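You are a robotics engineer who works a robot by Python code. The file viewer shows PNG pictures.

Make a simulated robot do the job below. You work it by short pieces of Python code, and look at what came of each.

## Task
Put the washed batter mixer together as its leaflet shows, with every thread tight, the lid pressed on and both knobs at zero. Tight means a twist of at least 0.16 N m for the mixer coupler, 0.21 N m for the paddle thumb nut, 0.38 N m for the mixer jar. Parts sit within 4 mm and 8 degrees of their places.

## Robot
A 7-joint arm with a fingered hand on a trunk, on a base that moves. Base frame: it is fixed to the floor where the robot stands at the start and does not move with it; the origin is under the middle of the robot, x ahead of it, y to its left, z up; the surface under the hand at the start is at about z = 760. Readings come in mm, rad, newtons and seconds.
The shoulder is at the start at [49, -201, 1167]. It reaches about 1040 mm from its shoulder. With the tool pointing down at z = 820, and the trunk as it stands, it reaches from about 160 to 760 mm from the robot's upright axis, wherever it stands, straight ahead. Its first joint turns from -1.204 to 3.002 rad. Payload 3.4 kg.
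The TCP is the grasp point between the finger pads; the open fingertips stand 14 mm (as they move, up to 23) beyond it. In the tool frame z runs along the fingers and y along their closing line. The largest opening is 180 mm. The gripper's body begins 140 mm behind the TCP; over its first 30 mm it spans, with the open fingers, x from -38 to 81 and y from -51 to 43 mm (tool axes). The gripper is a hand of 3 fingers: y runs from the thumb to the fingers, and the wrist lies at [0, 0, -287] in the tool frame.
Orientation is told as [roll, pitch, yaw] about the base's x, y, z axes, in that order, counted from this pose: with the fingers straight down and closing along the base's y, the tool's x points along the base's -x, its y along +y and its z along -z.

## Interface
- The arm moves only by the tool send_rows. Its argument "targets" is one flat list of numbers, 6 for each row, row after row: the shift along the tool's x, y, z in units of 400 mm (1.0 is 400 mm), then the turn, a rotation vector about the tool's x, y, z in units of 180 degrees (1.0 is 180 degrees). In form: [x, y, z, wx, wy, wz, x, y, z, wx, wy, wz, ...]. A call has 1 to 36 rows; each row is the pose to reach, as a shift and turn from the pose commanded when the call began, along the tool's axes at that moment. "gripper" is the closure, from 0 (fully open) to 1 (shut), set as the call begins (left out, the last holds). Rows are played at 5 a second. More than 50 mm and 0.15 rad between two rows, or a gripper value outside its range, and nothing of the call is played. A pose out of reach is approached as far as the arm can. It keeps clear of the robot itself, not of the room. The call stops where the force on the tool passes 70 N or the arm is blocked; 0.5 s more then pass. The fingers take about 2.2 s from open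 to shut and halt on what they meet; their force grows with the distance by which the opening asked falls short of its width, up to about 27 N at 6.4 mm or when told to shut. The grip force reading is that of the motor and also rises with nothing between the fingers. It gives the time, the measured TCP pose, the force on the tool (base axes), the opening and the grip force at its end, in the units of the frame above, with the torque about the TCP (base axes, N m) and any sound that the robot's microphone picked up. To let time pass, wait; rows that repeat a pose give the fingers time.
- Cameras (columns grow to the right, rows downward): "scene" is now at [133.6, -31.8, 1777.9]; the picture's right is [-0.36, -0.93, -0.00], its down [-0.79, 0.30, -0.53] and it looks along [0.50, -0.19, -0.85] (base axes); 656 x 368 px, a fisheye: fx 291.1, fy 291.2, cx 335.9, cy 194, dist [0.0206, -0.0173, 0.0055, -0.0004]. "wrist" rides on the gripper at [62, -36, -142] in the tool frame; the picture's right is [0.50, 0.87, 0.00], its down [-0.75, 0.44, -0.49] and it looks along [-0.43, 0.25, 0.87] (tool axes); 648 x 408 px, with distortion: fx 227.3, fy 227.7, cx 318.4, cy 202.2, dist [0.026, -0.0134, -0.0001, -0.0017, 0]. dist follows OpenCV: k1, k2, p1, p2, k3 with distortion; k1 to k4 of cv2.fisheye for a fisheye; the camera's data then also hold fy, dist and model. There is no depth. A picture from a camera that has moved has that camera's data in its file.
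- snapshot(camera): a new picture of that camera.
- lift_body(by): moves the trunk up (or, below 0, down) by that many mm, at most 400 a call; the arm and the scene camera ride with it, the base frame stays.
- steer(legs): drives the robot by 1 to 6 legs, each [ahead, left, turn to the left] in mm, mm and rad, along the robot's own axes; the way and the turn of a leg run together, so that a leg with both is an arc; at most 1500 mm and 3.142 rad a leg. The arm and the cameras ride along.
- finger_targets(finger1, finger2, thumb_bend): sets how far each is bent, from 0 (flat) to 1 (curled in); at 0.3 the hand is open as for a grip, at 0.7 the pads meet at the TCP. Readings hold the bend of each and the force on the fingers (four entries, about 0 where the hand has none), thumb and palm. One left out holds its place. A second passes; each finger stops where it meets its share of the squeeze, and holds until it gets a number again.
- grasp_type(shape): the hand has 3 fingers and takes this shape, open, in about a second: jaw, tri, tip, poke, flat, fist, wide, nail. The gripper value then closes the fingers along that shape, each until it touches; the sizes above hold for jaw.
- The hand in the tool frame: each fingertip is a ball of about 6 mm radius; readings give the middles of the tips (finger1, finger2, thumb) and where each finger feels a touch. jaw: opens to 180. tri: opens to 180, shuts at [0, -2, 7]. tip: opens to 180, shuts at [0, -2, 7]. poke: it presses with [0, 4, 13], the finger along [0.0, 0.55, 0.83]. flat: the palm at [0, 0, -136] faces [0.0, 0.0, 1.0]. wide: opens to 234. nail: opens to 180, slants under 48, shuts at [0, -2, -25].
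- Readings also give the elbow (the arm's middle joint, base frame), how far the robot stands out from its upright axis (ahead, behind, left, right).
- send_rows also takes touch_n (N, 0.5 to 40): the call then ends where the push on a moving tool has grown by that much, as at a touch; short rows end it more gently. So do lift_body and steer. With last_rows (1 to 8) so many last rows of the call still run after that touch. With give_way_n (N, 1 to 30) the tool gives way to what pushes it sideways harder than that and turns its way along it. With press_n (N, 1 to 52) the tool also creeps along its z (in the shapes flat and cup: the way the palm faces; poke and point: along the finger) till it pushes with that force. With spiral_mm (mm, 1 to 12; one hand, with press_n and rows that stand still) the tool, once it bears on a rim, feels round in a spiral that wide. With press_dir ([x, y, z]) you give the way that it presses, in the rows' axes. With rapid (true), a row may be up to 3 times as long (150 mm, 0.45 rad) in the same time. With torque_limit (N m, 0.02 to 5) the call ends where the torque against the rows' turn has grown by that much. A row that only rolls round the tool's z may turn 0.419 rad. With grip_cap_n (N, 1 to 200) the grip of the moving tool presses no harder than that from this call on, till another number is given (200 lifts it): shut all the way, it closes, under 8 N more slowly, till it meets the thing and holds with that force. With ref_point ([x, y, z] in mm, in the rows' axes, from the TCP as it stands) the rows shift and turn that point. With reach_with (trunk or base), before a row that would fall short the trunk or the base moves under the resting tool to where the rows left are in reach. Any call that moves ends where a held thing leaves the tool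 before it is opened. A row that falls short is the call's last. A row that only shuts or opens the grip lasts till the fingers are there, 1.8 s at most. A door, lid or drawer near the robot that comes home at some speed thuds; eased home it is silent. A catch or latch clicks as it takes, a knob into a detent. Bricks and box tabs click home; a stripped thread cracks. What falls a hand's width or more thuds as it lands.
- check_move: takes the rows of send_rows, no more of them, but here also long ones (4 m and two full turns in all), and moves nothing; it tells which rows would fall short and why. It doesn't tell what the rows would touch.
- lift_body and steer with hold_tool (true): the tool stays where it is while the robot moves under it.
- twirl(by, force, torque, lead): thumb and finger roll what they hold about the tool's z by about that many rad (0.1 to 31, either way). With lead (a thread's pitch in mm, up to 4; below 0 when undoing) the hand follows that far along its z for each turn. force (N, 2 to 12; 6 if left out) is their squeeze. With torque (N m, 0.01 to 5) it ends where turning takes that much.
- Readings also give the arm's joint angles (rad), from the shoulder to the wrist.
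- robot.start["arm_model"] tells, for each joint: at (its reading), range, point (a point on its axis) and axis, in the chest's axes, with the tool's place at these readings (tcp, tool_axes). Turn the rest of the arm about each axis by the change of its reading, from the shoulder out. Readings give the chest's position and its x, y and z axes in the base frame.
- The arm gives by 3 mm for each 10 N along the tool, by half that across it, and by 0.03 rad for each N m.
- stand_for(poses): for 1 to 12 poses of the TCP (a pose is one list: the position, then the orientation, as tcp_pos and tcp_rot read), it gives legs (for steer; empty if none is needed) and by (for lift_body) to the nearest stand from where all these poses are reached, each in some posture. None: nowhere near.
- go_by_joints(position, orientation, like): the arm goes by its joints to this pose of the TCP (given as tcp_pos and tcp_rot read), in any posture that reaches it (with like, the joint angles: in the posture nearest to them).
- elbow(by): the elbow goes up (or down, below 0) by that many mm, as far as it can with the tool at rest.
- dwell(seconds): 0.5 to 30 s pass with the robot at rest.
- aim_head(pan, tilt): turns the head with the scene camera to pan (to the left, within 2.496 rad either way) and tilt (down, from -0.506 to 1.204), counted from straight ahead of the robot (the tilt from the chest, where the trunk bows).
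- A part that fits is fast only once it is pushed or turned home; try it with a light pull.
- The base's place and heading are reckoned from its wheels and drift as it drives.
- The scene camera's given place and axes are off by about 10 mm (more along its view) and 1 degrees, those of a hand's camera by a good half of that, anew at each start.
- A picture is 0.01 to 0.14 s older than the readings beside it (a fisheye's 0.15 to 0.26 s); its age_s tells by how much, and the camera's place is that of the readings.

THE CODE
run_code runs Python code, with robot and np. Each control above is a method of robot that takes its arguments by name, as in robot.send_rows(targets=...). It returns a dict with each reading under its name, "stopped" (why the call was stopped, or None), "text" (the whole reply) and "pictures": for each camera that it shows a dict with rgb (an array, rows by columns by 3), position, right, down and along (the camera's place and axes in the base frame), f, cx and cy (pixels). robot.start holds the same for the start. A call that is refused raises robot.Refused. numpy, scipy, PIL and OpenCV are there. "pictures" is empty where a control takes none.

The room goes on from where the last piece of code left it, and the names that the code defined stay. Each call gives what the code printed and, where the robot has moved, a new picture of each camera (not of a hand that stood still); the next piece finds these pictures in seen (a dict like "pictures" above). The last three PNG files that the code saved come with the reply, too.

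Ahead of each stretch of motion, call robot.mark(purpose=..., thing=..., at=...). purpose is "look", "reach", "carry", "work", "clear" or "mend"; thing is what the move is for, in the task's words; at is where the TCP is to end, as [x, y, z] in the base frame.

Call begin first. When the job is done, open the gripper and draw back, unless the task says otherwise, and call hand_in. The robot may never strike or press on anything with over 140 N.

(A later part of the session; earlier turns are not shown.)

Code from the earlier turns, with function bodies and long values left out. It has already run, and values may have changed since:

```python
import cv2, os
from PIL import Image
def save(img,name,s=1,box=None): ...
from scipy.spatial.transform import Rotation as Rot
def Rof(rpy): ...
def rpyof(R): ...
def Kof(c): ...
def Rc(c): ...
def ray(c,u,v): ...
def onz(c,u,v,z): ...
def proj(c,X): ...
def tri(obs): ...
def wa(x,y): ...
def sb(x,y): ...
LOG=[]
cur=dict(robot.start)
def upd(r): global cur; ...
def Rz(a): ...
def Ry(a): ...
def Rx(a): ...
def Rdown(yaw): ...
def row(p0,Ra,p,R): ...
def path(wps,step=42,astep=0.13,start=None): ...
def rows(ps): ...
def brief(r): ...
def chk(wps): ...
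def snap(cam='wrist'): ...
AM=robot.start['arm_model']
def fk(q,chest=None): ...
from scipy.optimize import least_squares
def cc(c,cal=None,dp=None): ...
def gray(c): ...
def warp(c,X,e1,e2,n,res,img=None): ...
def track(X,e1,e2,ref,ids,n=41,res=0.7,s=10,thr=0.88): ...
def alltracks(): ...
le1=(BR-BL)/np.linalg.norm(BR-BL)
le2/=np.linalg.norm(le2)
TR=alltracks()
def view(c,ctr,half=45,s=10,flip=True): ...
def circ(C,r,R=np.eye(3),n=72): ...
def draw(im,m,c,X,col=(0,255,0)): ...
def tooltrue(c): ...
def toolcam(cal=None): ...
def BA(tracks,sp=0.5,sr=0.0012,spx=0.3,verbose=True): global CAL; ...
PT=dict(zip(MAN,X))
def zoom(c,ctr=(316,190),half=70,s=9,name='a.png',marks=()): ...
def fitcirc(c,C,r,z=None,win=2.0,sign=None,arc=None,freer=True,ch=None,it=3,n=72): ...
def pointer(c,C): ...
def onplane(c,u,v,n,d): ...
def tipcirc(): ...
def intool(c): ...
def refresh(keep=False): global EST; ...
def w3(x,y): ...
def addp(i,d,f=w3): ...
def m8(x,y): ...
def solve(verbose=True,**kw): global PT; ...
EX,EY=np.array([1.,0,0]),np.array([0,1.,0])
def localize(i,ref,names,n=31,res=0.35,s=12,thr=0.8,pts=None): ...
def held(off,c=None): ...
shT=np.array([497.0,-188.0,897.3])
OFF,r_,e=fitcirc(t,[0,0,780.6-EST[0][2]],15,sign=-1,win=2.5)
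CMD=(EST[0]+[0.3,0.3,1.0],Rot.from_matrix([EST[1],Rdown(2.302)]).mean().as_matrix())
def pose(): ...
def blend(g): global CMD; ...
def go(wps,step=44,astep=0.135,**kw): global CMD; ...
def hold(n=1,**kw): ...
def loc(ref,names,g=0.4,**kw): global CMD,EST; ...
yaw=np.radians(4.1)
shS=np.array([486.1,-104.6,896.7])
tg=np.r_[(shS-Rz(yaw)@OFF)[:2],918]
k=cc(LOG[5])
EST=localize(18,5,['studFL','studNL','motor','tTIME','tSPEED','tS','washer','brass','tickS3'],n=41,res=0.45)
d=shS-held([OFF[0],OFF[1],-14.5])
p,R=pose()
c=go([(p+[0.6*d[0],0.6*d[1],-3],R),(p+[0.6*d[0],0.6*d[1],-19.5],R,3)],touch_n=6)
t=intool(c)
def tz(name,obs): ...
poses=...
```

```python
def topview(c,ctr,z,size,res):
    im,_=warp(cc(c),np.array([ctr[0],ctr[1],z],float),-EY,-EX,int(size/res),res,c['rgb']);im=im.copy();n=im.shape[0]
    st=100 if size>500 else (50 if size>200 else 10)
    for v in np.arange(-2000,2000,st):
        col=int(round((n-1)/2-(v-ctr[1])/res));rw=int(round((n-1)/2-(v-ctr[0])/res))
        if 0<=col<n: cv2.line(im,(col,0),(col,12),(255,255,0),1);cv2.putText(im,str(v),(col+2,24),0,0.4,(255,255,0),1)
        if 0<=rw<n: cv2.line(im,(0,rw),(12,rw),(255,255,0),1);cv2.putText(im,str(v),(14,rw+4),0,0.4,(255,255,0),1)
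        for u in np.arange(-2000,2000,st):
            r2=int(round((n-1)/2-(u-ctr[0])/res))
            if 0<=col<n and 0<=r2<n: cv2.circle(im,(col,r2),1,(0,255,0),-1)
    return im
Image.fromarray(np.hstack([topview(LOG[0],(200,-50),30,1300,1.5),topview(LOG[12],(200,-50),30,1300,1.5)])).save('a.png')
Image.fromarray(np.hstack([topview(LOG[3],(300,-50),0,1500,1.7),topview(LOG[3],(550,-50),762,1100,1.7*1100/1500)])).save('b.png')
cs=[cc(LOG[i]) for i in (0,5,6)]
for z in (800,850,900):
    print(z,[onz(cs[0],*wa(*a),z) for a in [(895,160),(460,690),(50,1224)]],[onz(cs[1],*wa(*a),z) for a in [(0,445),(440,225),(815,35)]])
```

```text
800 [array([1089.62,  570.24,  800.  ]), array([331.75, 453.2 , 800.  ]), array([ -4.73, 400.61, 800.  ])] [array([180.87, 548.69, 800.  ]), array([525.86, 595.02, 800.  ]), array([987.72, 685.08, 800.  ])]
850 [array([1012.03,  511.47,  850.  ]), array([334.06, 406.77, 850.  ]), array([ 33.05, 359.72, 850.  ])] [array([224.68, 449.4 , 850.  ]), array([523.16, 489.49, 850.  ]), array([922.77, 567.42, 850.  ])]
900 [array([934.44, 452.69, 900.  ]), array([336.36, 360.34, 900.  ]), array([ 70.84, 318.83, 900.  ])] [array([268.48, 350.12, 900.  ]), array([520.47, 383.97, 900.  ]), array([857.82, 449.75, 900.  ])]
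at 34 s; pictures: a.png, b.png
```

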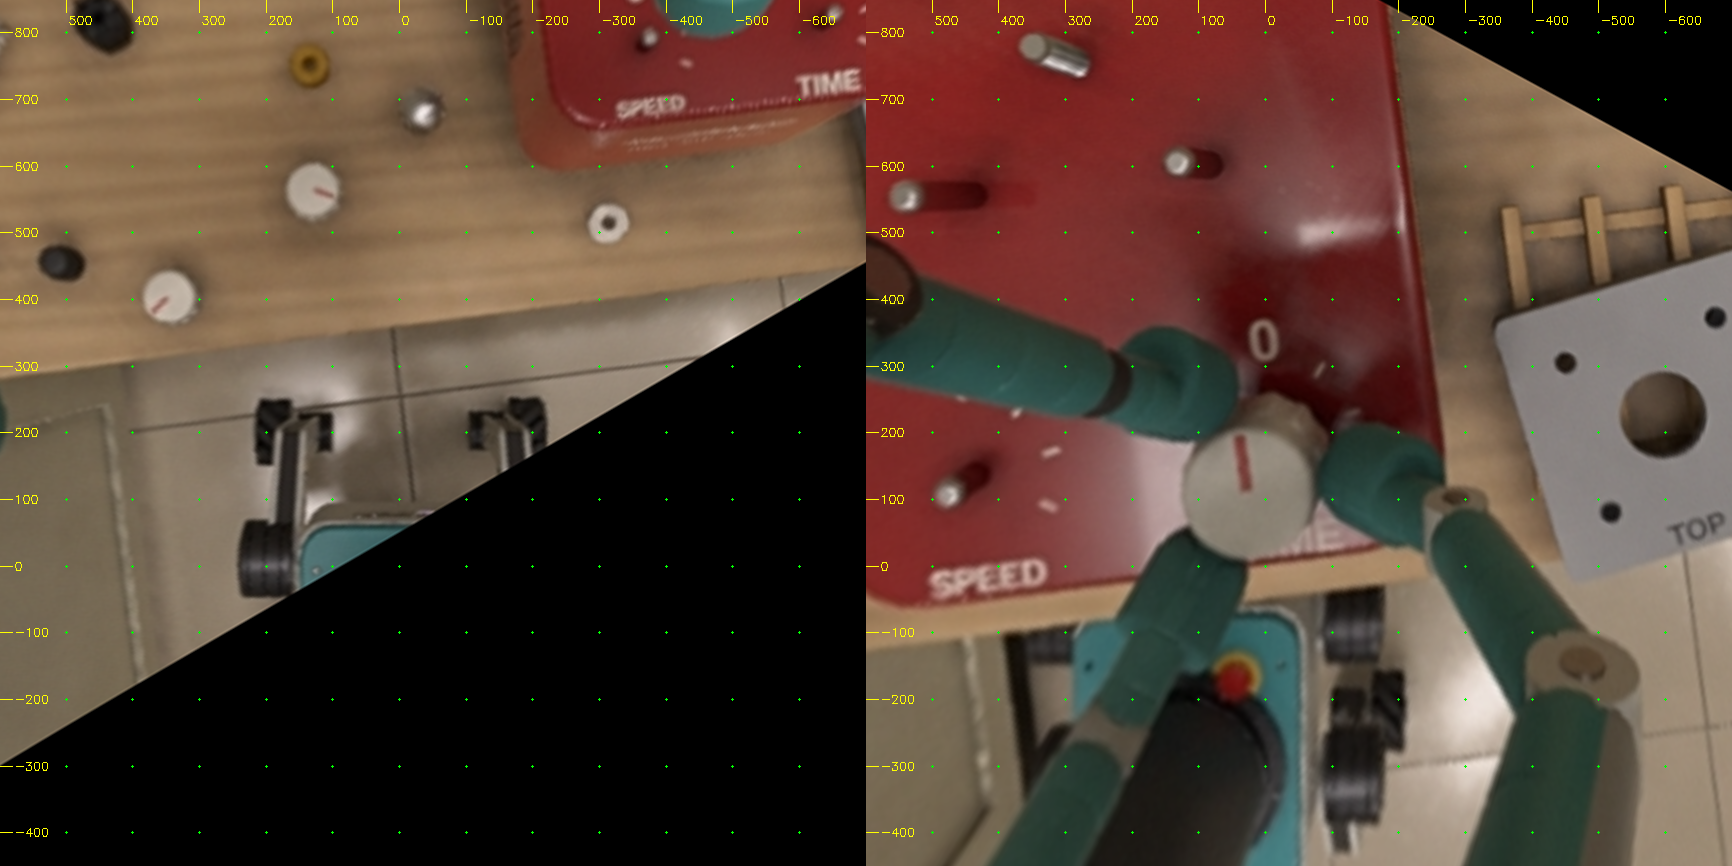

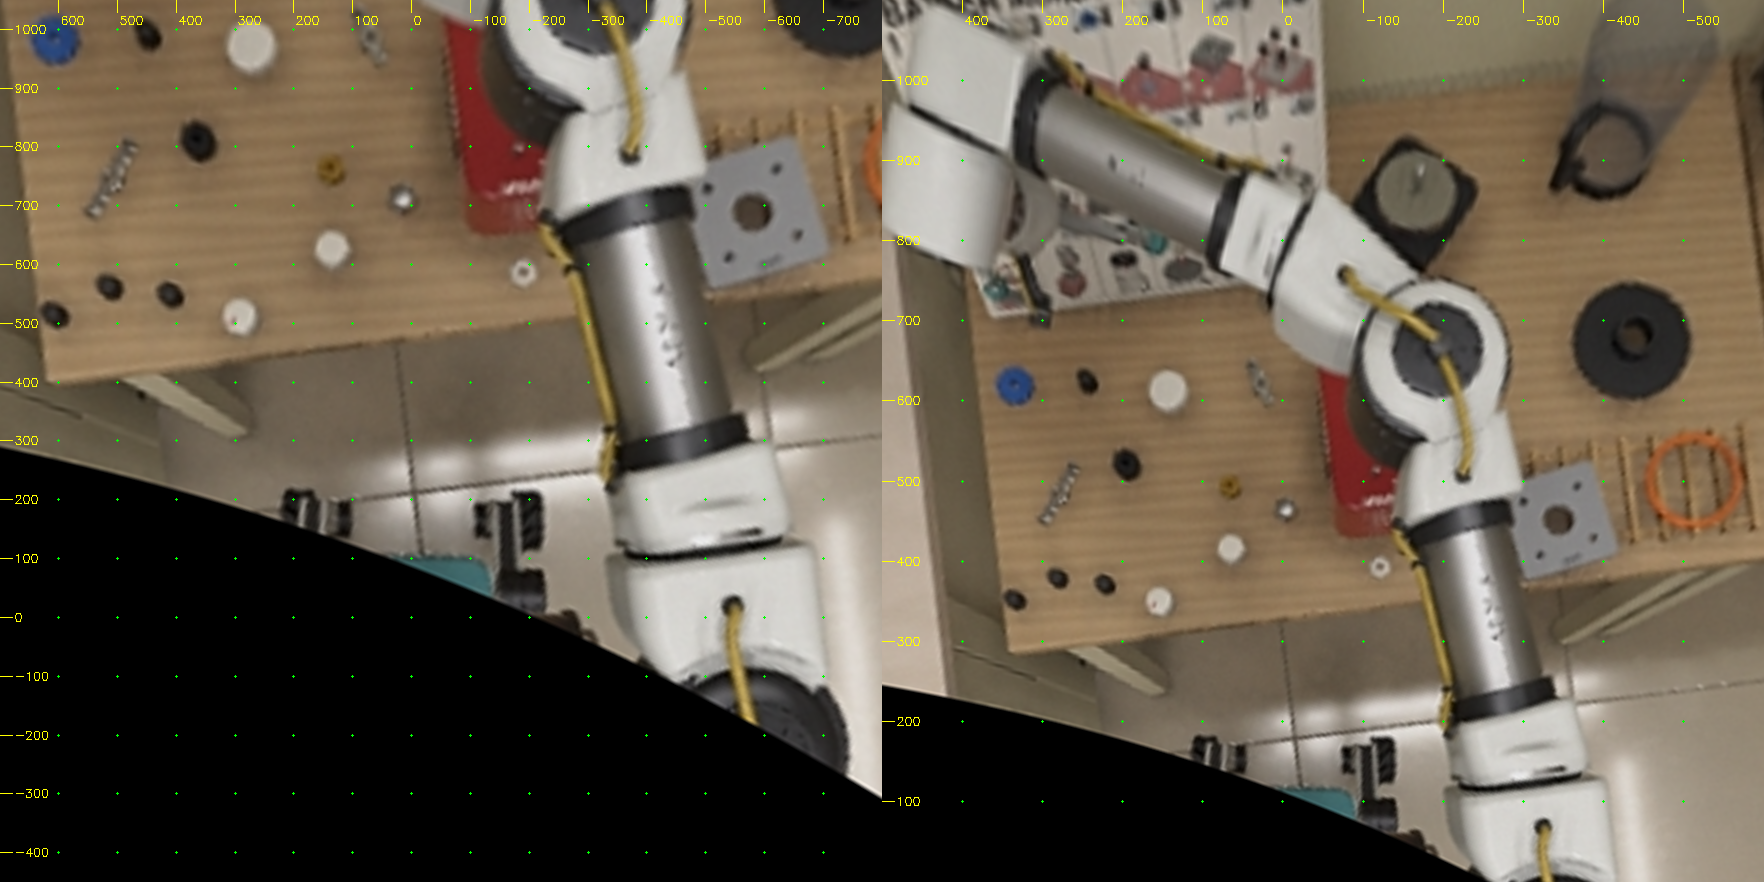

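```python
AX=[np.array(a)/np.linalg.norm(a) for a in AM['axis']];AP=[np.array(p) for p in AM['point']];QL=np.array(AM['range'])
def fkc(q):
    R=np.eye(3);t=np.zeros(3);J=[]
    for i in range(7):
        J.append((R@AP[i]+t,R@AX[i]))
        Ri=Rot.from_rotvec(AX[i]*(q[i]-AM['at'][i])).as_matrix();t=t+R@(AP[i]-Ri@AP[i]);R=R@Ri
    return R@np.array(AM['tcp'])+t,R@np.array(AM['tool_axes']).T,J
CH0=(np.array([33.,-3,1168]),np.array(cur['chest axes']).T)
def chest(x,y,th,lift=0): return np.array([x,y,lift])+Rz(th)@CH0[0],Rz(th)@CH0[1]
def ik(p,R,ch,q0=None,marg=0.08):
    pc=ch[1].T@(np.array(p,float)-ch[0]);Rt=ch[1].T@R
    q0=np.array([1.6,0.5,-1.5,1.7,-1.6,1.6,0.5]) if q0 is None else np.array(q0,float)
    lo=QL[:,0]+marg;hi=QL[:,1]-marg;lo[6]=-9;hi[6]=9
    def f(q):
        a,b,_=fkc(q);return np.r_[a-pc,200*Rot.from_matrix(Rt.T@b).as_rotvec(),0.3*(q-q0)[:6]]
    s=least_squares(f,np.clip(q0,lo+1e-3,hi-1e-3),bounds=(lo,hi));J=fkc(s.x)[2]
    return s.x,np.linalg.norm(s.fun[:6]),ch[0]+ch[1]@J[3][0]
TG={'blue':[640,327,775],'n1':[376,322,785],'n3':[398,210,785],'washer':[419,-120,773],'dome':[487,-6,780],'plate':[483,-333,790],'jarbase':[847,-157,810],'ring':[532,-485,790],'axis':[601,-133,900],'jar':[918,-392,900],'lid':[686,-415,800],'top':[601,-133,1130]}
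for stand in [(130,0,0,0),(170,0,0.13,0),(200,-20,0.25,0)]:
    print(stand)
    for k,p in TG.items():
        q,e,el=ik(p,Rdown(2.0),chest(*stand));print('  ',k,round(e,1),q,el.round())
```

```text
(130, 0, 0, 0)
   blue 21.3 [ 1.43 -0.32 -1.51  0.85 -1.82  1.44  0.74] [ 524.  -49. 1086.]
   n1 21.7 [ 1.21 -0.32 -1.49  1.52 -2.    1.67  1.36] [ 500.  -49. 1015.]
   n3 0.0 [ 1.46 -0.14 -1.67  1.75 -1.77  1.54  1.47] [ 547. -114. 1090.]
   washer 0.0 [ 1.43  0.87 -1.69  2.39 -1.88  1.48  1.11] [ 444. -474. 1101.]
   dome 0.0 [ 1.47  0.51 -1.64  2.07 -1.8   1.51  1.15] [ 524. -360. 1096.]
   plate 0.0 [ 1.46  1.49 -1.63  2.17 -1.73  1.37  0.27] [ 239. -582. 1152.]
   jarbase 0.0 [ 1.54  0.44 -1.52  0.86 -1.66  1.5  -0.  ] [ 539. -335. 1125.]
   ring 0.0 [ 1.48  1.6  -1.63  1.79 -1.62  1.34 -0.23] [ 200. -587. 1160.]
   axis 0.0 [ 1.63  0.82 -1.48  1.9  -1.57  1.65  0.65] [ 464. -461. 1160.]
   jar 11.3 [ 1.64  0.36 -0.35  0.11 -2.78  1.61 -0.75] [ 543. -327. 1187.]
   lid 0.0 [ 1.49  1.17 -1.53  1.44 -1.62  1.44 -0.16] [ 356. -543. 1136.]
   top 0.0 [ 2.04  0.73 -1.42  1.68 -1.23  1.93  0.6 ] [ 463. -434. 1283.]
(170, 0, 0.13, 0)
   blue 0.0 [ 1.48 -0.24 -1.59  0.93 -1.73  1.48  0.89] [ 585.  -24. 1099.]
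   n1 5.9 [ 1.21 -0.32 -1.49  1.55 -2.01  1.75  1.51] [ 542.   -1. 1013.]
   n3 0.0 [ 1.46 -0.09 -1.68  1.86 -1.79  1.54  1.66] [ 605.  -80. 1088.]
   washer 23.5 [ 2.09  0.6  -2.49  2.43 -1.73  0.89  1.39] [ 577. -352. 1280.]
   dome 0.0 [ 1.46  0.62 -1.66  2.24 -1.83  1.51  1.34] [ 592. -346. 1096.]
   plate 0.0 [ 1.45  1.79 -1.68  2.33 -1.76  1.31  0.27] [ 243. -579. 1173.]
   jarbase 0.0 [ 1.52  0.74 -1.52  1.22 -1.65  1.5   0.18] [ 576. -387. 1126.]
   ring 0.0 [ 1.5   1.9  -1.7   1.93 -1.62  1.29 -0.26] [ 202. -577. 1177.]
   axis 0.0 [ 1.62  1.04 -1.47  2.11 -1.55  1.64  0.78] [ 507. -476. 1161.]
   jar 0.0 [ 1.67  0.82 -1.49  0.65 -1.63  1.62 -0.47] [ 562. -413. 1171.]
   lid 0.0 [ 1.49  1.46 -1.58  1.65 -1.61  1.39 -0.1 ] [ 366. -559. 1153.]
   top 0.0 [ 2.11  0.93 -1.46  1.88 -1.15  1.93  0.75] [ 509. -450. 1281.]
(200, -20, 0.25, 0)
   blue 0.0 [ 1.48 -0.14 -1.59  1.06 -1.73  1.49  1.03] [ 634.  -28. 1098.]
   n1 1.7 [ 1.22 -0.32 -1.49  1.53 -2.    1.75  1.62] [ 571.   24. 1018.]
   n3 0.0 [ 1.46 -0.08 -1.68  1.88 -1.79  1.55  1.8 ] [ 642.  -50. 1088.]
   washer 45.3 [ 2.04  0.51 -2.49  2.43 -1.68  0.88  1.56] [ 659. -287. 1272.]
   dome 0.0 [ 1.45  0.63 -1.68  2.34 -1.86  1.52  1.54] [ 658. -318. 1094.]
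   plate 6.4 [-0.31  2.49 -0.71  2.43 -1.6   0.17  0.51] [ 492. -413. 1425.]
   jarbase 0.0 [ 1.51  0.94 -1.52  1.44 -1.65  1.49  0.32] [ 612. -423. 1130.]
   ring 0.0 [ 1.5   2.14 -1.75  2.06 -1.64  1.25 -0.25] [ 206. -577. 1190.]
   axis 0.0 [ 1.62  1.16 -1.46  2.26 -1.54  1.64  0.93] [ 559. -487. 1162.]
   jar 0.0 [ 1.65  1.11 -1.48  1.   -1.62  1.63 -0.29] [ 571. -475. 1166.]
   lid 0.0 [ 1.5   1.69 -1.63  1.83 -1.61  1.35 -0.03] [ 379. -580. 1166.]
   top 0.0 [ 2.18  1.04 -1.47  2.02 -1.08  1.93  0.91] [ 562. -461. 1279.]
at 34 s; pictures: none, as the robot has not moved
```

```python
keys=['blue','n1','washer','plate','jarbase','ring','jar','top']
for stand in [(120,0,0.25,0),(120,30,0.3,0),(100,0,0.4,0),(140,0,0.25,0),(140,20,0.2,0),(120,0,0.35,60),(140,0,0.3,60),(150,0,0.25,100)]:
    out=[]
    for k in keys:
        q,e,el=ik(TG[k],Rdown(2.0),chest(*stand),marg=0.05);out.append(f"{k}:{e:.0f}(q2 {q[1]:.2f} q4 {q[3]:.2f} ez {el[2]:.0f})")
    print(stand,' '.join(out))
```

```text
(120, 0, 0.25, 0) blue:0(q2 -0.11 q4 0.88 ez 1101) n1:0(q2 -0.19 q4 1.52 ez 1094) washer:6(q2 0.87 q4 2.46 ez 1261) plate:0(q2 1.86 q4 2.25 ez 1178) jarbase:0(q2 0.81 q4 1.08 ez 1128) ring:0(q2 1.95 q4 1.84 ez 1178) jar:0(q2 0.79 q4 0.34 ez 1175) top:0(q2 1.03 q4 1.81 ez 1273)
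(120, 30, 0.3, 0) blue:0(q2 0.05 q4 1.06 ez 1100) n1:0(q2 -0.07 q4 1.65 ez 1093) washer:15(q2 1.18 q4 2.46 ez 1216) plate:0(q2 2.00 q4 2.22 ez 1187) jarbase:0(q2 0.94 q4 1.13 ez 1131) ring:0(q2 2.04 q4 1.78 ez 1180) jar:0(q2 0.87 q4 0.30 ez 1175) top:0(q2 1.17 q4 1.84 ez 1272)
(100, 0, 0.4, 0) blue:0(q2 0.09 q4 0.98 ez 1102) n1:0(q2 -0.01 q4 1.58 ez 1096) washer:12(q2 1.19 q4 2.46 ez 1215) plate:0(q2 2.05 q4 2.24 ez 1190) jarbase:0(q2 1.01 q4 1.12 ez 1133) ring:0(q2 2.12 q4 1.82 ez 1182) jar:0(q2 0.97 q4 0.35 ez 1175) top:0(q2 1.20 q4 1.83 ez 1272)
(140, 0, 0.25, 0) blue:0(q2 -0.10 q4 0.95 ez 1100) n1:0(q2 -0.21 q4 1.54 ez 1093) washer:16(q2 0.83 q4 2.46 ez 1261) plate:0(q2 1.91 q4 2.30 ez 1182) jarbase:0(q2 0.86 q4 1.18 ez 1129) ring:0(q2 2.00 q4 1.89 ez 1181) jar:0(q2 0.91 q4 0.56 ez 1172) top:0(q2 1.05 q4 1.86 ez 1272)
(140, 20, 0.2, 0) blue:0(q2 -0.10 q4 0.99 ez 1099) n1:0(q2 -0.22 q4 1.58 ez 1092) washer:14(q2 0.89 q4 2.46 ez 1255) plate:0(q2 1.87 q4 2.25 ez 1179) jarbase:0(q2 0.82 q4 1.14 ez 1128) ring:0(q2 1.94 q4 1.83 ez 1178) jar:0(q2 0.80 q4 0.41 ez 1174) top:0(q2 1.04 q4 1.84 ez 1272)
(120, 0, 0.35, 60) blue:0(q2 0.01 q4 0.92 ez 1129) n1:0(q2 -0.09 q4 1.52 ez 1119) washer:1(q2 1.07 q4 2.46 ez 1232) plate:0(q2 1.93 q4 2.21 ez 1250) jarbase:0(q2 0.95 q4 1.13 ez 1168) ring:0(q2 2.03 q4 1.81 ez 1245) jar:0(q2 0.99 q4 0.50 ez 1205) top:0(q2 1.21 q4 1.95 ez 1275)
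(140, 0, 0.3, 60) blue:0(q2 -0.05 q4 0.94 ez 1128) n1:0(q2 -0.17 q4 1.51 ez 1117) washer:5(q2 0.96 q4 2.46 ez 1235) plate:0(q2 1.90 q4 2.25 ez 1247) jarbase:0(q2 0.91 q4 1.18 ez 1167) ring:0(q2 2.00 q4 1.84 ez 1245) jar:0(q2 0.99 q4 0.62 ez 1205) top:0(q2 1.15 q4 1.99 ez 1275)
(150, 0, 0.25, 100) blue:0(q2 -0.14 q4 0.85 ez 1146) n1:0(q2 -0.23 q4 1.45 ez 1132) washer:0(q2 1.07 q4 2.42 ez 1172) plate:0(q2 1.77 q4 2.20 ez 1274) jarbase:0(q2 0.83 q4 1.14 ez 1188) ring:0(q2 1.89 q4 1.81 ez 1281) jar:0(q2 0.93 q4 0.61 ez 1227) top:0(q2 1.13 q4 2.04 ez 1302)
at 34 s; pictures: none, as the robot has not moved
```

```python
p,R=pose()
robot.mark(purpose='clear',thing='second knob',at=list(p+[0,0,60]))
c=hold(1,gripper=0.70)
r=upd(robot.lift_body(by=60));brief(r);print(cur['chest position'],cur['chest axes'])
c=refresh();blend(1)
iK=len(LOG)-1
for nm,X in (('S',shS),('T',shT)):
    C,r_,e=fitcirc(c,[X[0],X[1],904.8],15,sign=-1,win=2);print(nm,C,r_,e,pointer(c,C))
th=0.28;d=Rz(-th/2)@np.array([132,-26,0.])*(th/2)/np.sin(th/2);print(d)
robot.mark(purpose='reach',thing='blue disc',at=[640,327,775])
r=upd(robot.steer(legs=[[float(d[0]),float(d[1]),th]]));brief(r);print(cur['robot x, y, heading'],cur['chest position'],cur['stands out'],cur['elbow'])
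c=refresh();blend(1)
```

```text
stopped: None | t=36.4 tcp_pos=[485.9, -107.9, 900.7] tcp_rot=[0.001, -0.006, 0.075] force=[-0.1, 0.7, 1.1] wrist_torque=[0.0, 0.0, -0.03] finger_gap=54.1 finger_force=0.1 finger forces=[0.0, 0.0, 0.0, 0.1, 0.1, 0.0] joint angles=[1.578, 0.731, -1.412, 1.848, -1.613, 1.686, 2.606]
   > mean force: [-0.04, 0.98, 0.44]
   > joints allow a turn about the tool's z of: [0.349, -5.585]
pic 20 tool [ 485.94 -107.45  900.55] [-0.0013, -0.0032, 0.0742]
stopped: None | t=37.8 tcp_pos=[485.2, -107.9, 958.6] tcp_rot=[0.001, -0.004, 0.075] force=[0.5, -0.6, 1.2] wrist_torque=[-0.01, -0.05, -0.02] finger_gap=54.0 finger_force=0.1 finger forces=[0.0, 0.1, 0.0, 0.1, 0.0, 0.0] joint angles=[1.384, 0.691, -1.23, 1.801, -1.709, 1.798, 2.56]
[17.2, -5.0, 1234.7] [[0.999, 0.0002, -0.0455], [0.0, 1.0, 0.0038], [0.0455, -0.0038, 0.999]]
pic 21 tool [ 485.75 -106.9   958.94] [-0.0004, -0.0025, 0.0764]
S [ 486.56 -105.11  904.8 ] 15.822561304318672 0.4469320006543677 (np.float64(6.494770523696331), np.float64(9.465886297796192))
T [ 498.2  -189.07  904.8 ] 15.335539029941677 0.203695672399814 (np.float64(6.125391039777049), np.float64(5.727048189524145))
[127.5  -44.31   0.  ]
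stopped: None | t=39.7 tcp_pos=[631.2, 2.9, 958.2] tcp_rot=[0.001, -0.002, 0.353] force=[0.1, 0.1, 0.5] wrist_torque=[0.01, 0.01, -0.02] finger_gap=54.0 finger_force=0.0 finger forces=[0.1, 0.0, 0.0, 0.0, 0.0, 0.0] joint angles=[1.386, 0.691, -1.229, 1.799, -1.707, 1.798, 2.559]
[134.4, -28.1, 0.279] [152.3, -26.5, 1233.8] [595.0, 277.0, 258.0, 507.0] [582.0, -342.2, 1172.9]
pic 22 tool [630.71   3.34 959.78] [0.0002, -0.0011, 0.3515]
at 40 s; pictures: scene, wrist
```

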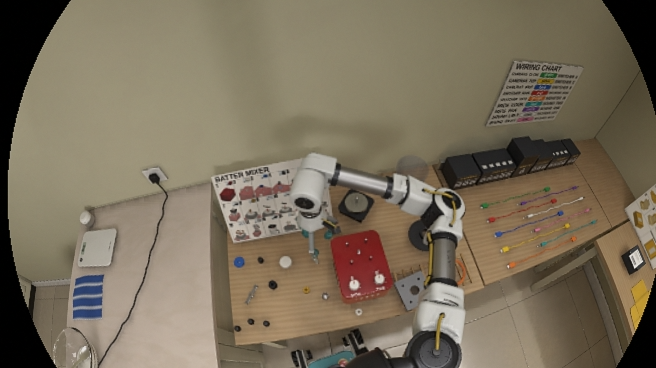

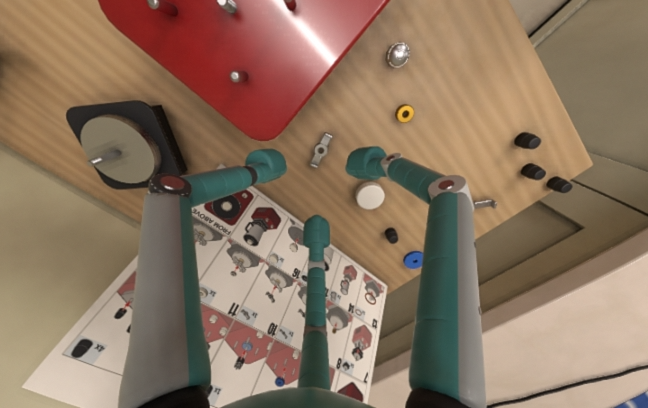

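```python
def locate_free(i,feats,s=16,sig=(0.02,8)):
    c=LOG[i];c['dp']=np.zeros(6)
    for it in range(2):
        obs=[]
        for X,e1,e2,ref in feats:
            o=track(np.array(X),e1,e2,ref,[i],n=35,res=0.8,s=s,thr=0.86)
            if i in o: obs.append((X,o[i]))
        X=np.array([o[0] for o in obs]);U=np.array([o[1] for o in obs])
        f=lambda dp:np.r_[((proj(cc(c,None,dp),X)-U)/0.3).ravel(),dp[:3]/[.002,.002,sig[0]],dp[3:]/[sig[1],sig[1],1.5]]
        s_=least_squares(f,c['dp'],loss='soft_l1',x_scale=[.001]*3+[1]*3);c['dp']=s_.x
        print(len(obs),np.degrees(s_.x[:3]),s_.x[3:],np.median(np.abs(s_.fun[:-6]))*.3)
    return s_.x
LEAF=[]
for X,o in TR:
    ref=4 if 4 in o else 2
    LEAF.append((tri([(cc(LOG[i]),*uv) for i,uv in o.items()])[0],le1,le2,ref))
FE=LEAF+[(PT[k],EX,EY,r) for k,r in [('brass',6),('blue',0),('cap',6),('studFL',5),('corner',6),('padS',0)]]
dp=locate_free(22,FE)
```

```text
38 [0.   0.12 0.14] [ 0.04  0.66 -0.71] 0.07210892010263592
38 [0.01 0.13 0.14] [ 0.07  0.67 -0.73] 0.06534332260386577
at 40 s; pictures: none, as the robot has not moved
```

```python
blue=lambda a:(a[...,2]-a[...,0])
for i in (0,5,6,11): print(i,fitcirc(LOG[i],PT['blue'],18,sign=-1,win=3,ch=blue))
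EST=tooltrue(LOG[22]);blend(1)
Rb=Rdown(2.2)
chk([([640,250,900],Rdown(1.6)),([640,327,830],Rb),([640,327,760],Rb)])
robot.mark(purpose='reach',thing='blue disc',at=[640,327,770])
r=upd(robot.grasp_type(shape='nail'));print(cur['fingertips'])
c=go([([620,150,950],Rdown(1.3)),([632,290,885],Rb),([640,327,830],Rb,32)],gripper=0.73)
print(cur['fingertips'],cur['elbow'])
zoom(c,(316,170))
```

```text
0 (array([639.05, 326.41, 767.11]), np.float64(22.035651120570105), np.float64(0.5386187324365309))
5 (array([639.76, 326.1 , 767.11]), np.float64(22.219607564965106), np.float64(0.7177173186515031))
6 (array([639.15, 327.06, 767.11]), np.float64(21.528525725799554), np.float64(0.9566467922562063))
11 (array([639.47, 326.61, 767.11]), np.float64(21.859087221809325), np.float64(0.3883265542618366))
every row is in reach
fingertips at the last pose, as now bent (base frame): [[645.0, 293.0, 752.0], [611.0, 340.0, 752.0], [668.0, 346.0, 752.0]]
[[84.5, 48.1, 6.7], [-83.0, 47.9, 7.3], [-1.0, -95.9, 7.2]]
stopped: None | t=44.8 tcp_pos=[642.3, 326.1, 829.5] tcp_rot=[0.003, 0.004, 2.199] force=[0.6, -0.4, 0.1] wrist_torque=[0.0, -0.03, -0.01] finger_gap=48.6 finger_force=0.0 finger forces=[0.0, 0.0, 0.0, 0.1, 0.0, 0.1] joint angles=[1.381, -0.176, -1.463, 0.757, -1.84, 1.508, 0.579]
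   > joints allow a turn about the tool's z of: [2.443, -3.491]
pic 23 tool [640.15 327.15 829.97] [0.0032, 0.0023, 2.1981]
   err [ 0.15  0.15 -0.03]
[[27.5, 16.1, -23.5], [-26.8, 14.7, -23.9], [-0.1, -31.1, -23.4]] [544.8, -15.9, 1151.3]
at 45 s; pictures: scene, wrist, a.png
```

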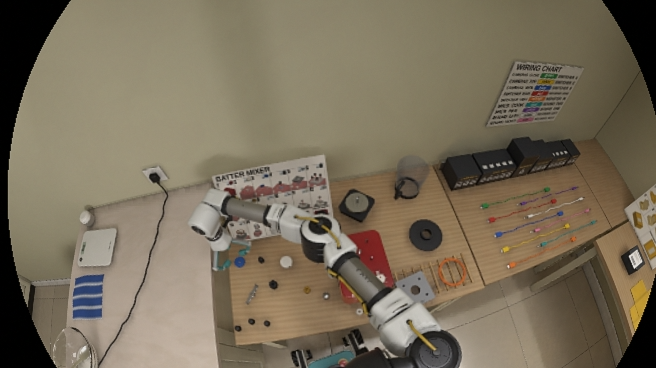

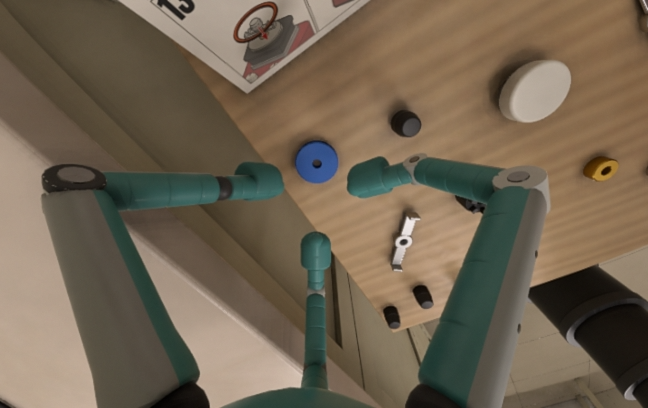

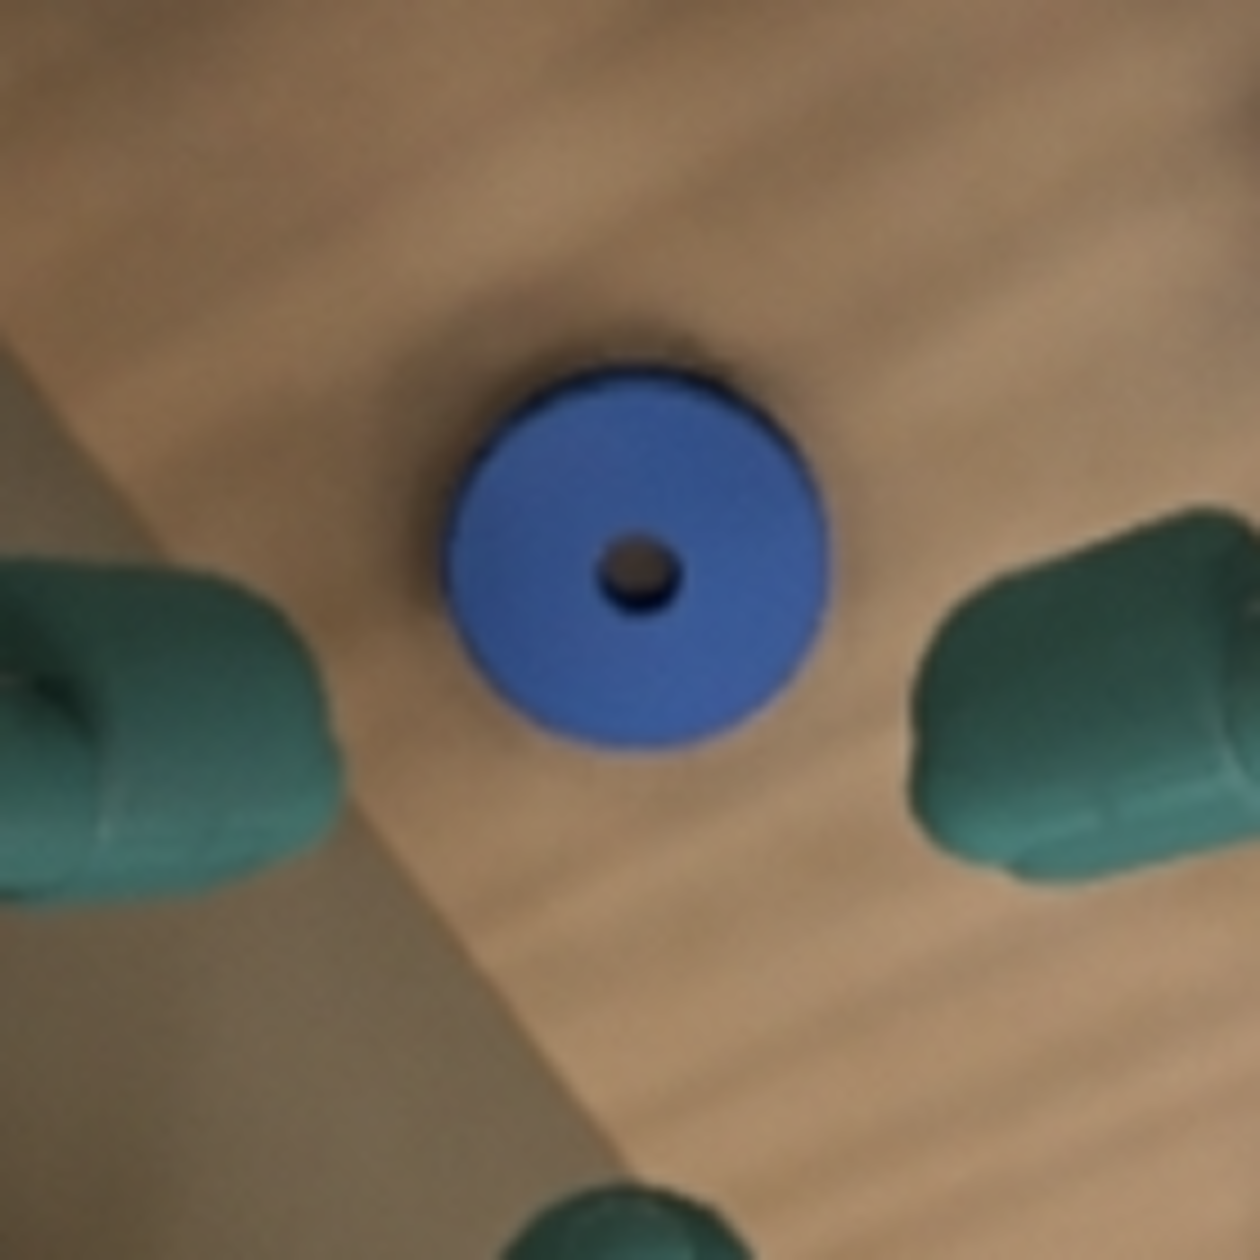

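```python
print('knuckle',onplane(toolcam(),72,177,[1,0,0],11),onplane(toolcam(),226,187,[1,0,0],8))
C,r_,e=fitcirc(c,PT['blue'],21.5,sign=-1,win=2,ch=lambda a:a[...,2]);print(C,r_,e)
Ch,rh,e=fitcirc(c,C,4.8,sign=1,win=1.5,ch=lambda a:a[...,2]);print(Ch,rh,e)
k=cc(c)
for z in (860,900): print(z,[onz(k,*uv,z) for uv in [(0,143),(200,313),(270,372)]],[onz(k,*uv,z) for uv in [(0,120),(200,290),(300,372)]])
save(c['rgb'],'a.png',3)
```

```text
knuckle [ 11.   -85.59 -96.96] [  8.   -51.46 -62.17]
[640.6  326.5  767.11] 20.872504710455495 0.19512764706377883
[639.84 326.55 767.11] 4.692940465249725 0.0781695234113803
860 [array([753.37, 470.27, 860.  ]), array([586.17, 462.29, 860.  ]), array([473.31, 456.82, 860.  ])] [array([761.4 , 457.78, 860.  ]), array([609.87, 443.82, 860.  ]), array([459.61, 427.15, 860.  ])]
900 [array([740.18, 415.23, 900.  ]), array([624.91, 409.73, 900.  ]), array([547.1 , 405.96, 900.  ])] [array([745.72, 406.62, 900.  ]), array([641.25, 396.99, 900.  ]), array([537.65, 385.5 , 900.  ])]
at 45 s; pictures: a.png
```

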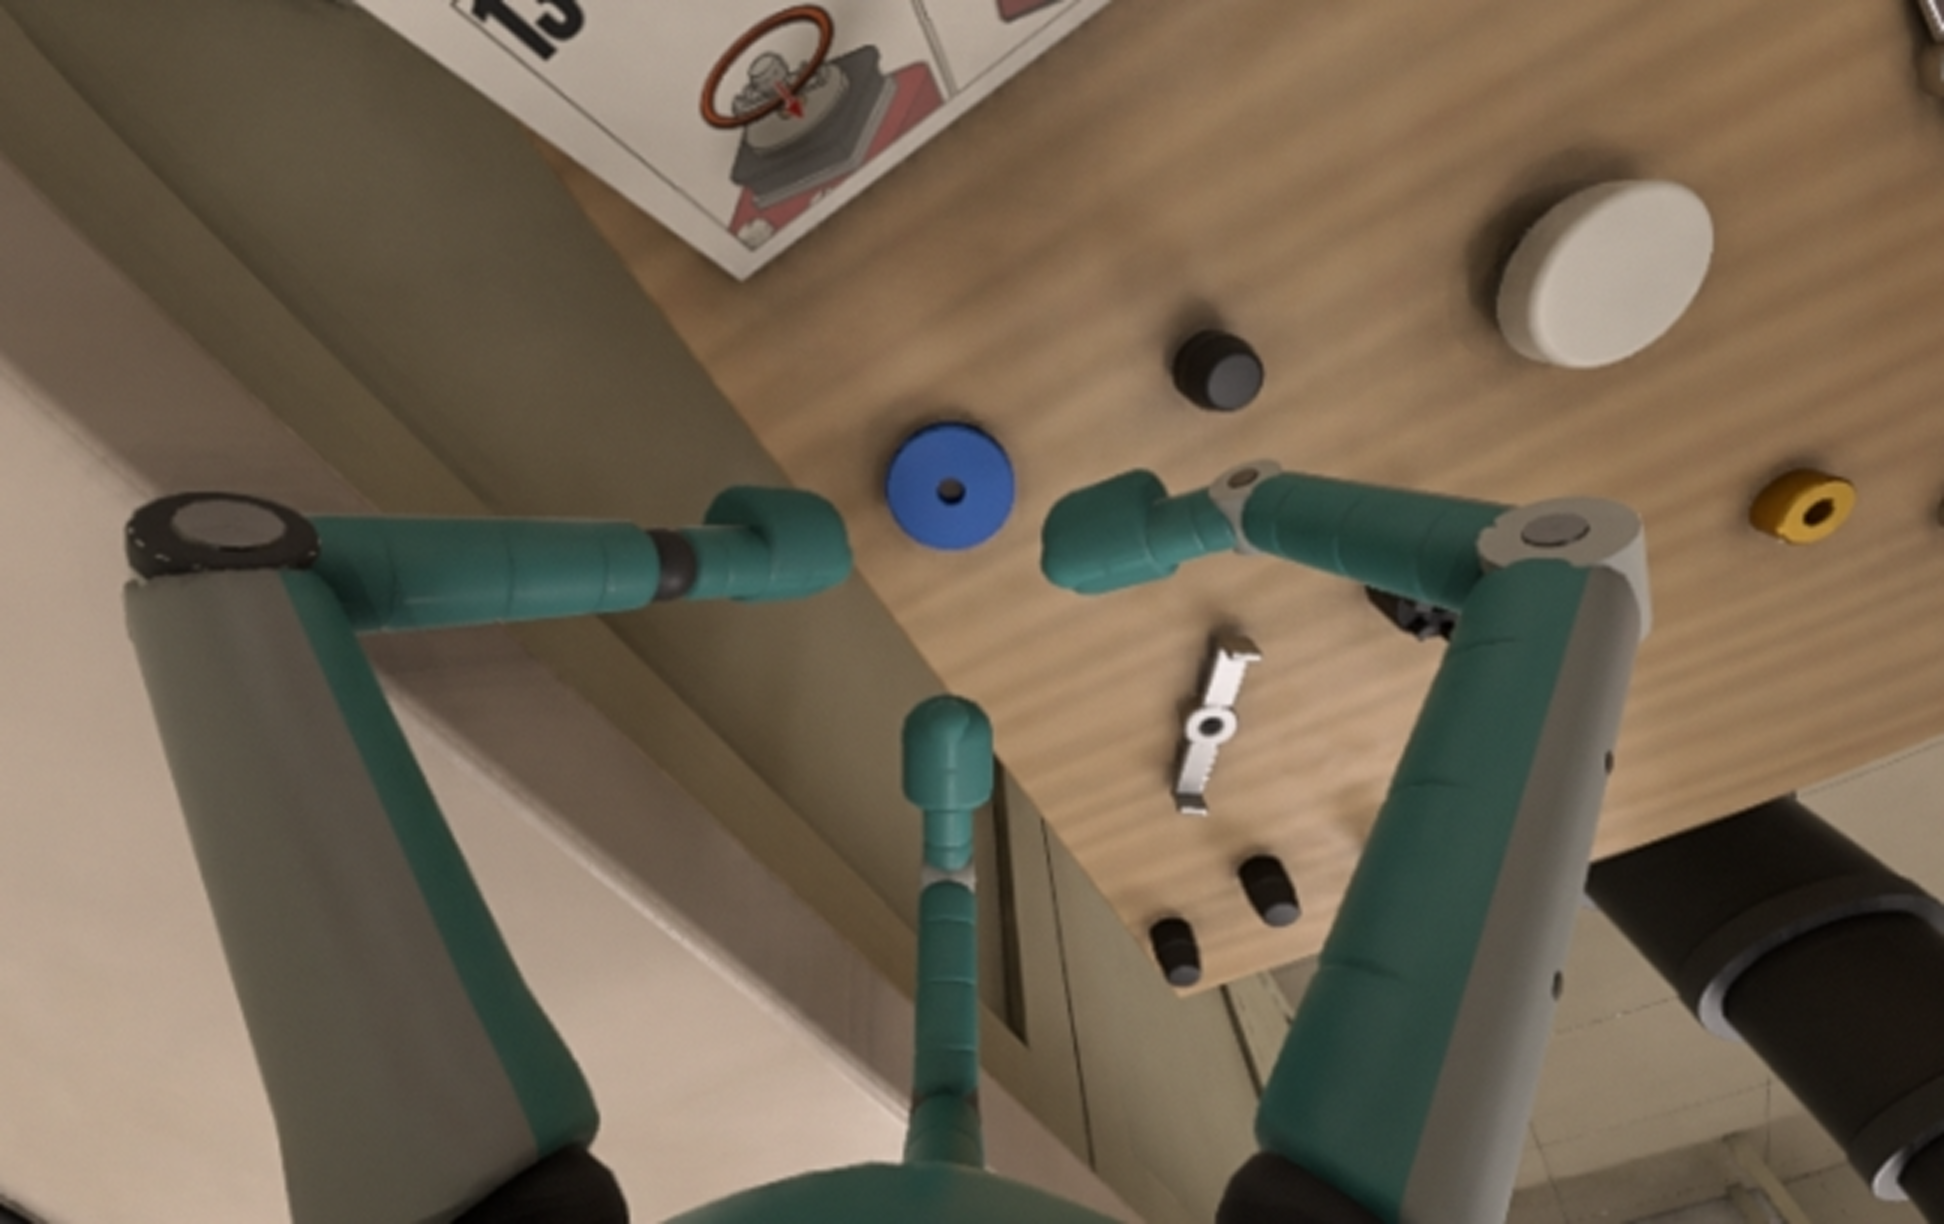

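```python
DB=np.array([640.0,326.6,767.1])
c=go([([DB[0],DB[1],785],Rb,23)],gripper=0.708)
print(cur['fingertips'])
zt=np.mean(np.array(cur['fingertips'])[:,2])
C,r_,e=fitcirc(c,DB,21,sign=-1,win=3,ch=lambda a:a[...,2]);print(C,r_,e)
assert e<0.4 and np.linalg.norm(C-DB)<3
c=go([([DB[0],DB[1],762+6+zt+8],Rb,17)])
zoom(c)
```

```text
stopped: None | t=45.6 tcp_pos=[639.7, 328.1, 785.2] tcp_rot=[0.003, 0.004, 2.199] force=[0.2, 0.2, -0.5] wrist_torque=[-0.01, 0.02, 0.01] finger_gap=52.2 finger_force=0.0 finger forces=[0.1, 0.0, 0.1, 0.0, 0.1, 0.0] joint angles=[1.325, -0.197, -1.489, 0.695, -1.864, 1.442, 0.552]
   > joints allow a turn about the tool's z of: [2.443, -3.491]
pic 24 tool [641.12 326.78 785.63] [0.0005, 0.0031, 2.1983]
   err [1.12 0.18 0.63]
[[29.4, 16.9, -18.8], [-28.2, 16.4, -18.8], [-0.2, -33.0, -18.4]]
[641.9  325.51 767.1 ] 21.181837403227853 0.22550559545783966
stopped: None | t=46.5 tcp_pos=[640.4, 326.6, 757.1] tcp_rot=[0.003, 0.004, 2.199] force=[0.2, -0.3, 0.6] wrist_torque=[-0.03, 0.01, 0.0] finger_gap=52.2 finger_force=0.2 finger forces=[0.0, 0.1, 0.0, 0.1, 0.0, 0.0] joint angles=[1.286, -0.216, -1.504, 0.642, -1.878, 1.398, 0.525]
   > joints allow a turn about the tool's z of: [2.443, -3.491]
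pic 25 tool [640.28 326.33 758.09] [0.0003, 0.0036, 2.1983]
   err [ 0.28 -0.27  0.76]
at 46 s; pictures: scene, wrist, a.png
```

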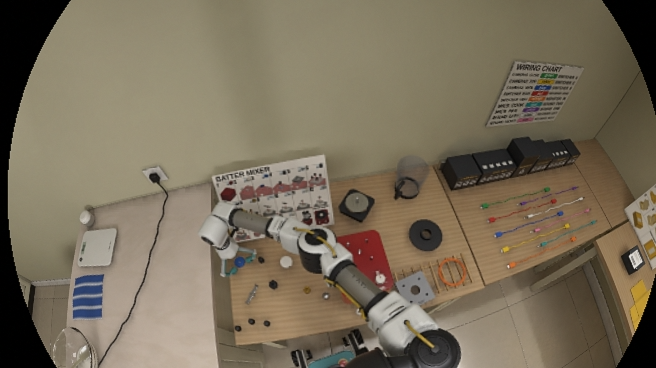

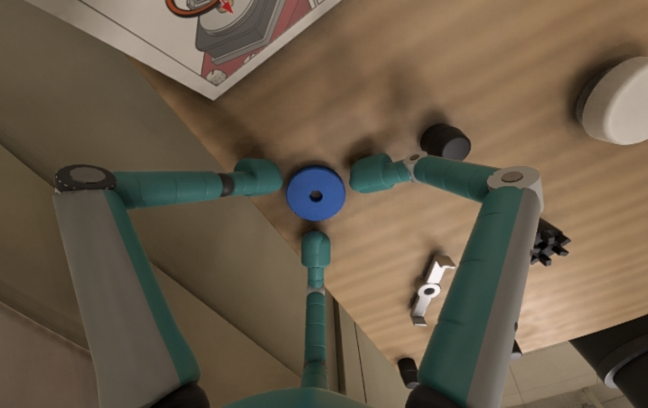

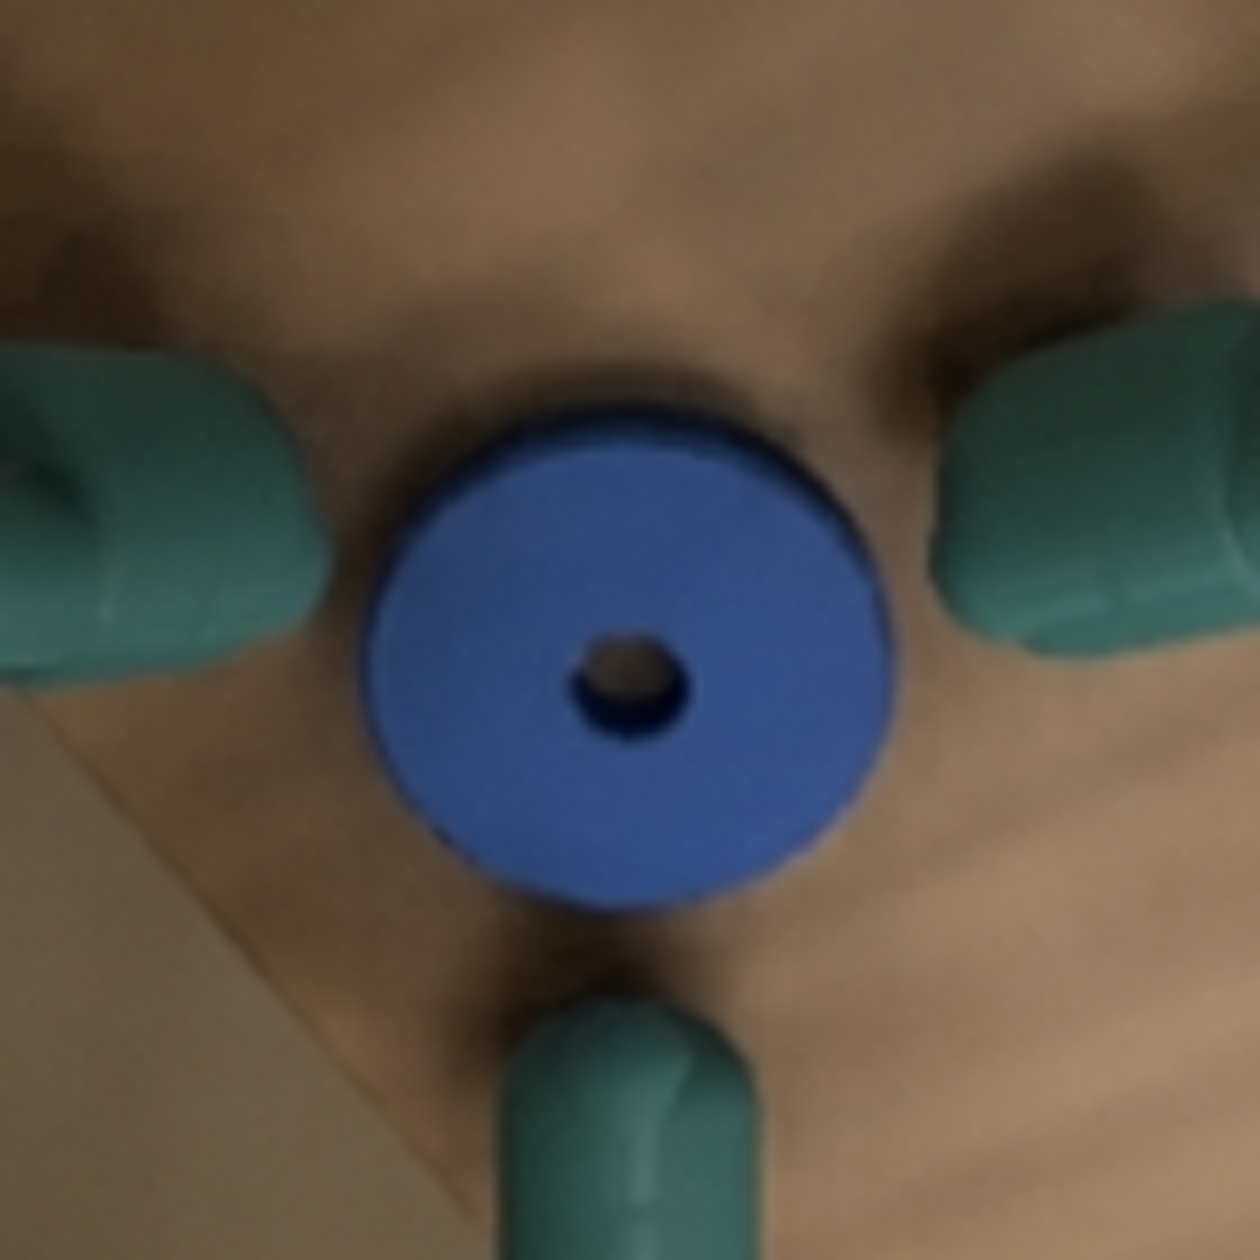

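```python
C,r_,e=fitcirc(c,DB,21,sign=-1,win=2,ch=lambda a:a[...,2]);Ch,rh,e=fitcirc(c,C,4.8,sign=1,win=1.5,ch=lambda a:a[...,2]);print(C,r_,Ch,rh)
p,R=pose();d=Ch-EST[0];d[2]=0
c=go([(p+d*0.7+[0,0,-8],R,4),(p+d*0.7+[0,0,-17.5],R,2)],gripper=0.738,touch_n=2.5)
print(cur['fingertips'])
zoom(c)
```

```text
[640.18 326.16 767.1 ] 21.403560409789637 [640.24 325.98 767.1 ] 4.783438567298161
stopped: stopped in row 8: the force on the tool changed by as much as was asked; the commanded pose now lies on the row's line, as far along as the tool got | t=48.9 tcp_pos=[641.0, 325.3, 742.3] tcp_rot=[-0.002, 0.002, 2.197] force=[-0.1, -0.1, 1.4] wrist_torque=[0.02, -0.03, -0.01] finger_gap=46.7 finger_force=0.0 finger forces=[0.0, 0.0, 0.0, 0.0, 1.9, 0.1] joint angles=[1.269, -0.229, -1.51, 0.602, -1.883, 1.374, 0.504]
   > touch: [-, -, [-1.4, -29.8, -16.7]]
   > joints allow a turn about the tool's z of: [2.443, -3.491]
   > stopped in row 8: the force on the tool changed by as much as was asked; the commanded pose now lies on the row's line, as far along as the tool got
pic 26 tool [642.17 325.56 744.12] [-0.0026, 0.003, 2.1981]
   err [ 2.1  -0.7   4.02]
[[25.7, 15.5, -25.2], [-26.1, 14.2, -25.0], [-0.9, -29.8, -24.6]]
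at 49 s; pictures: scene, wrist, a.png
```

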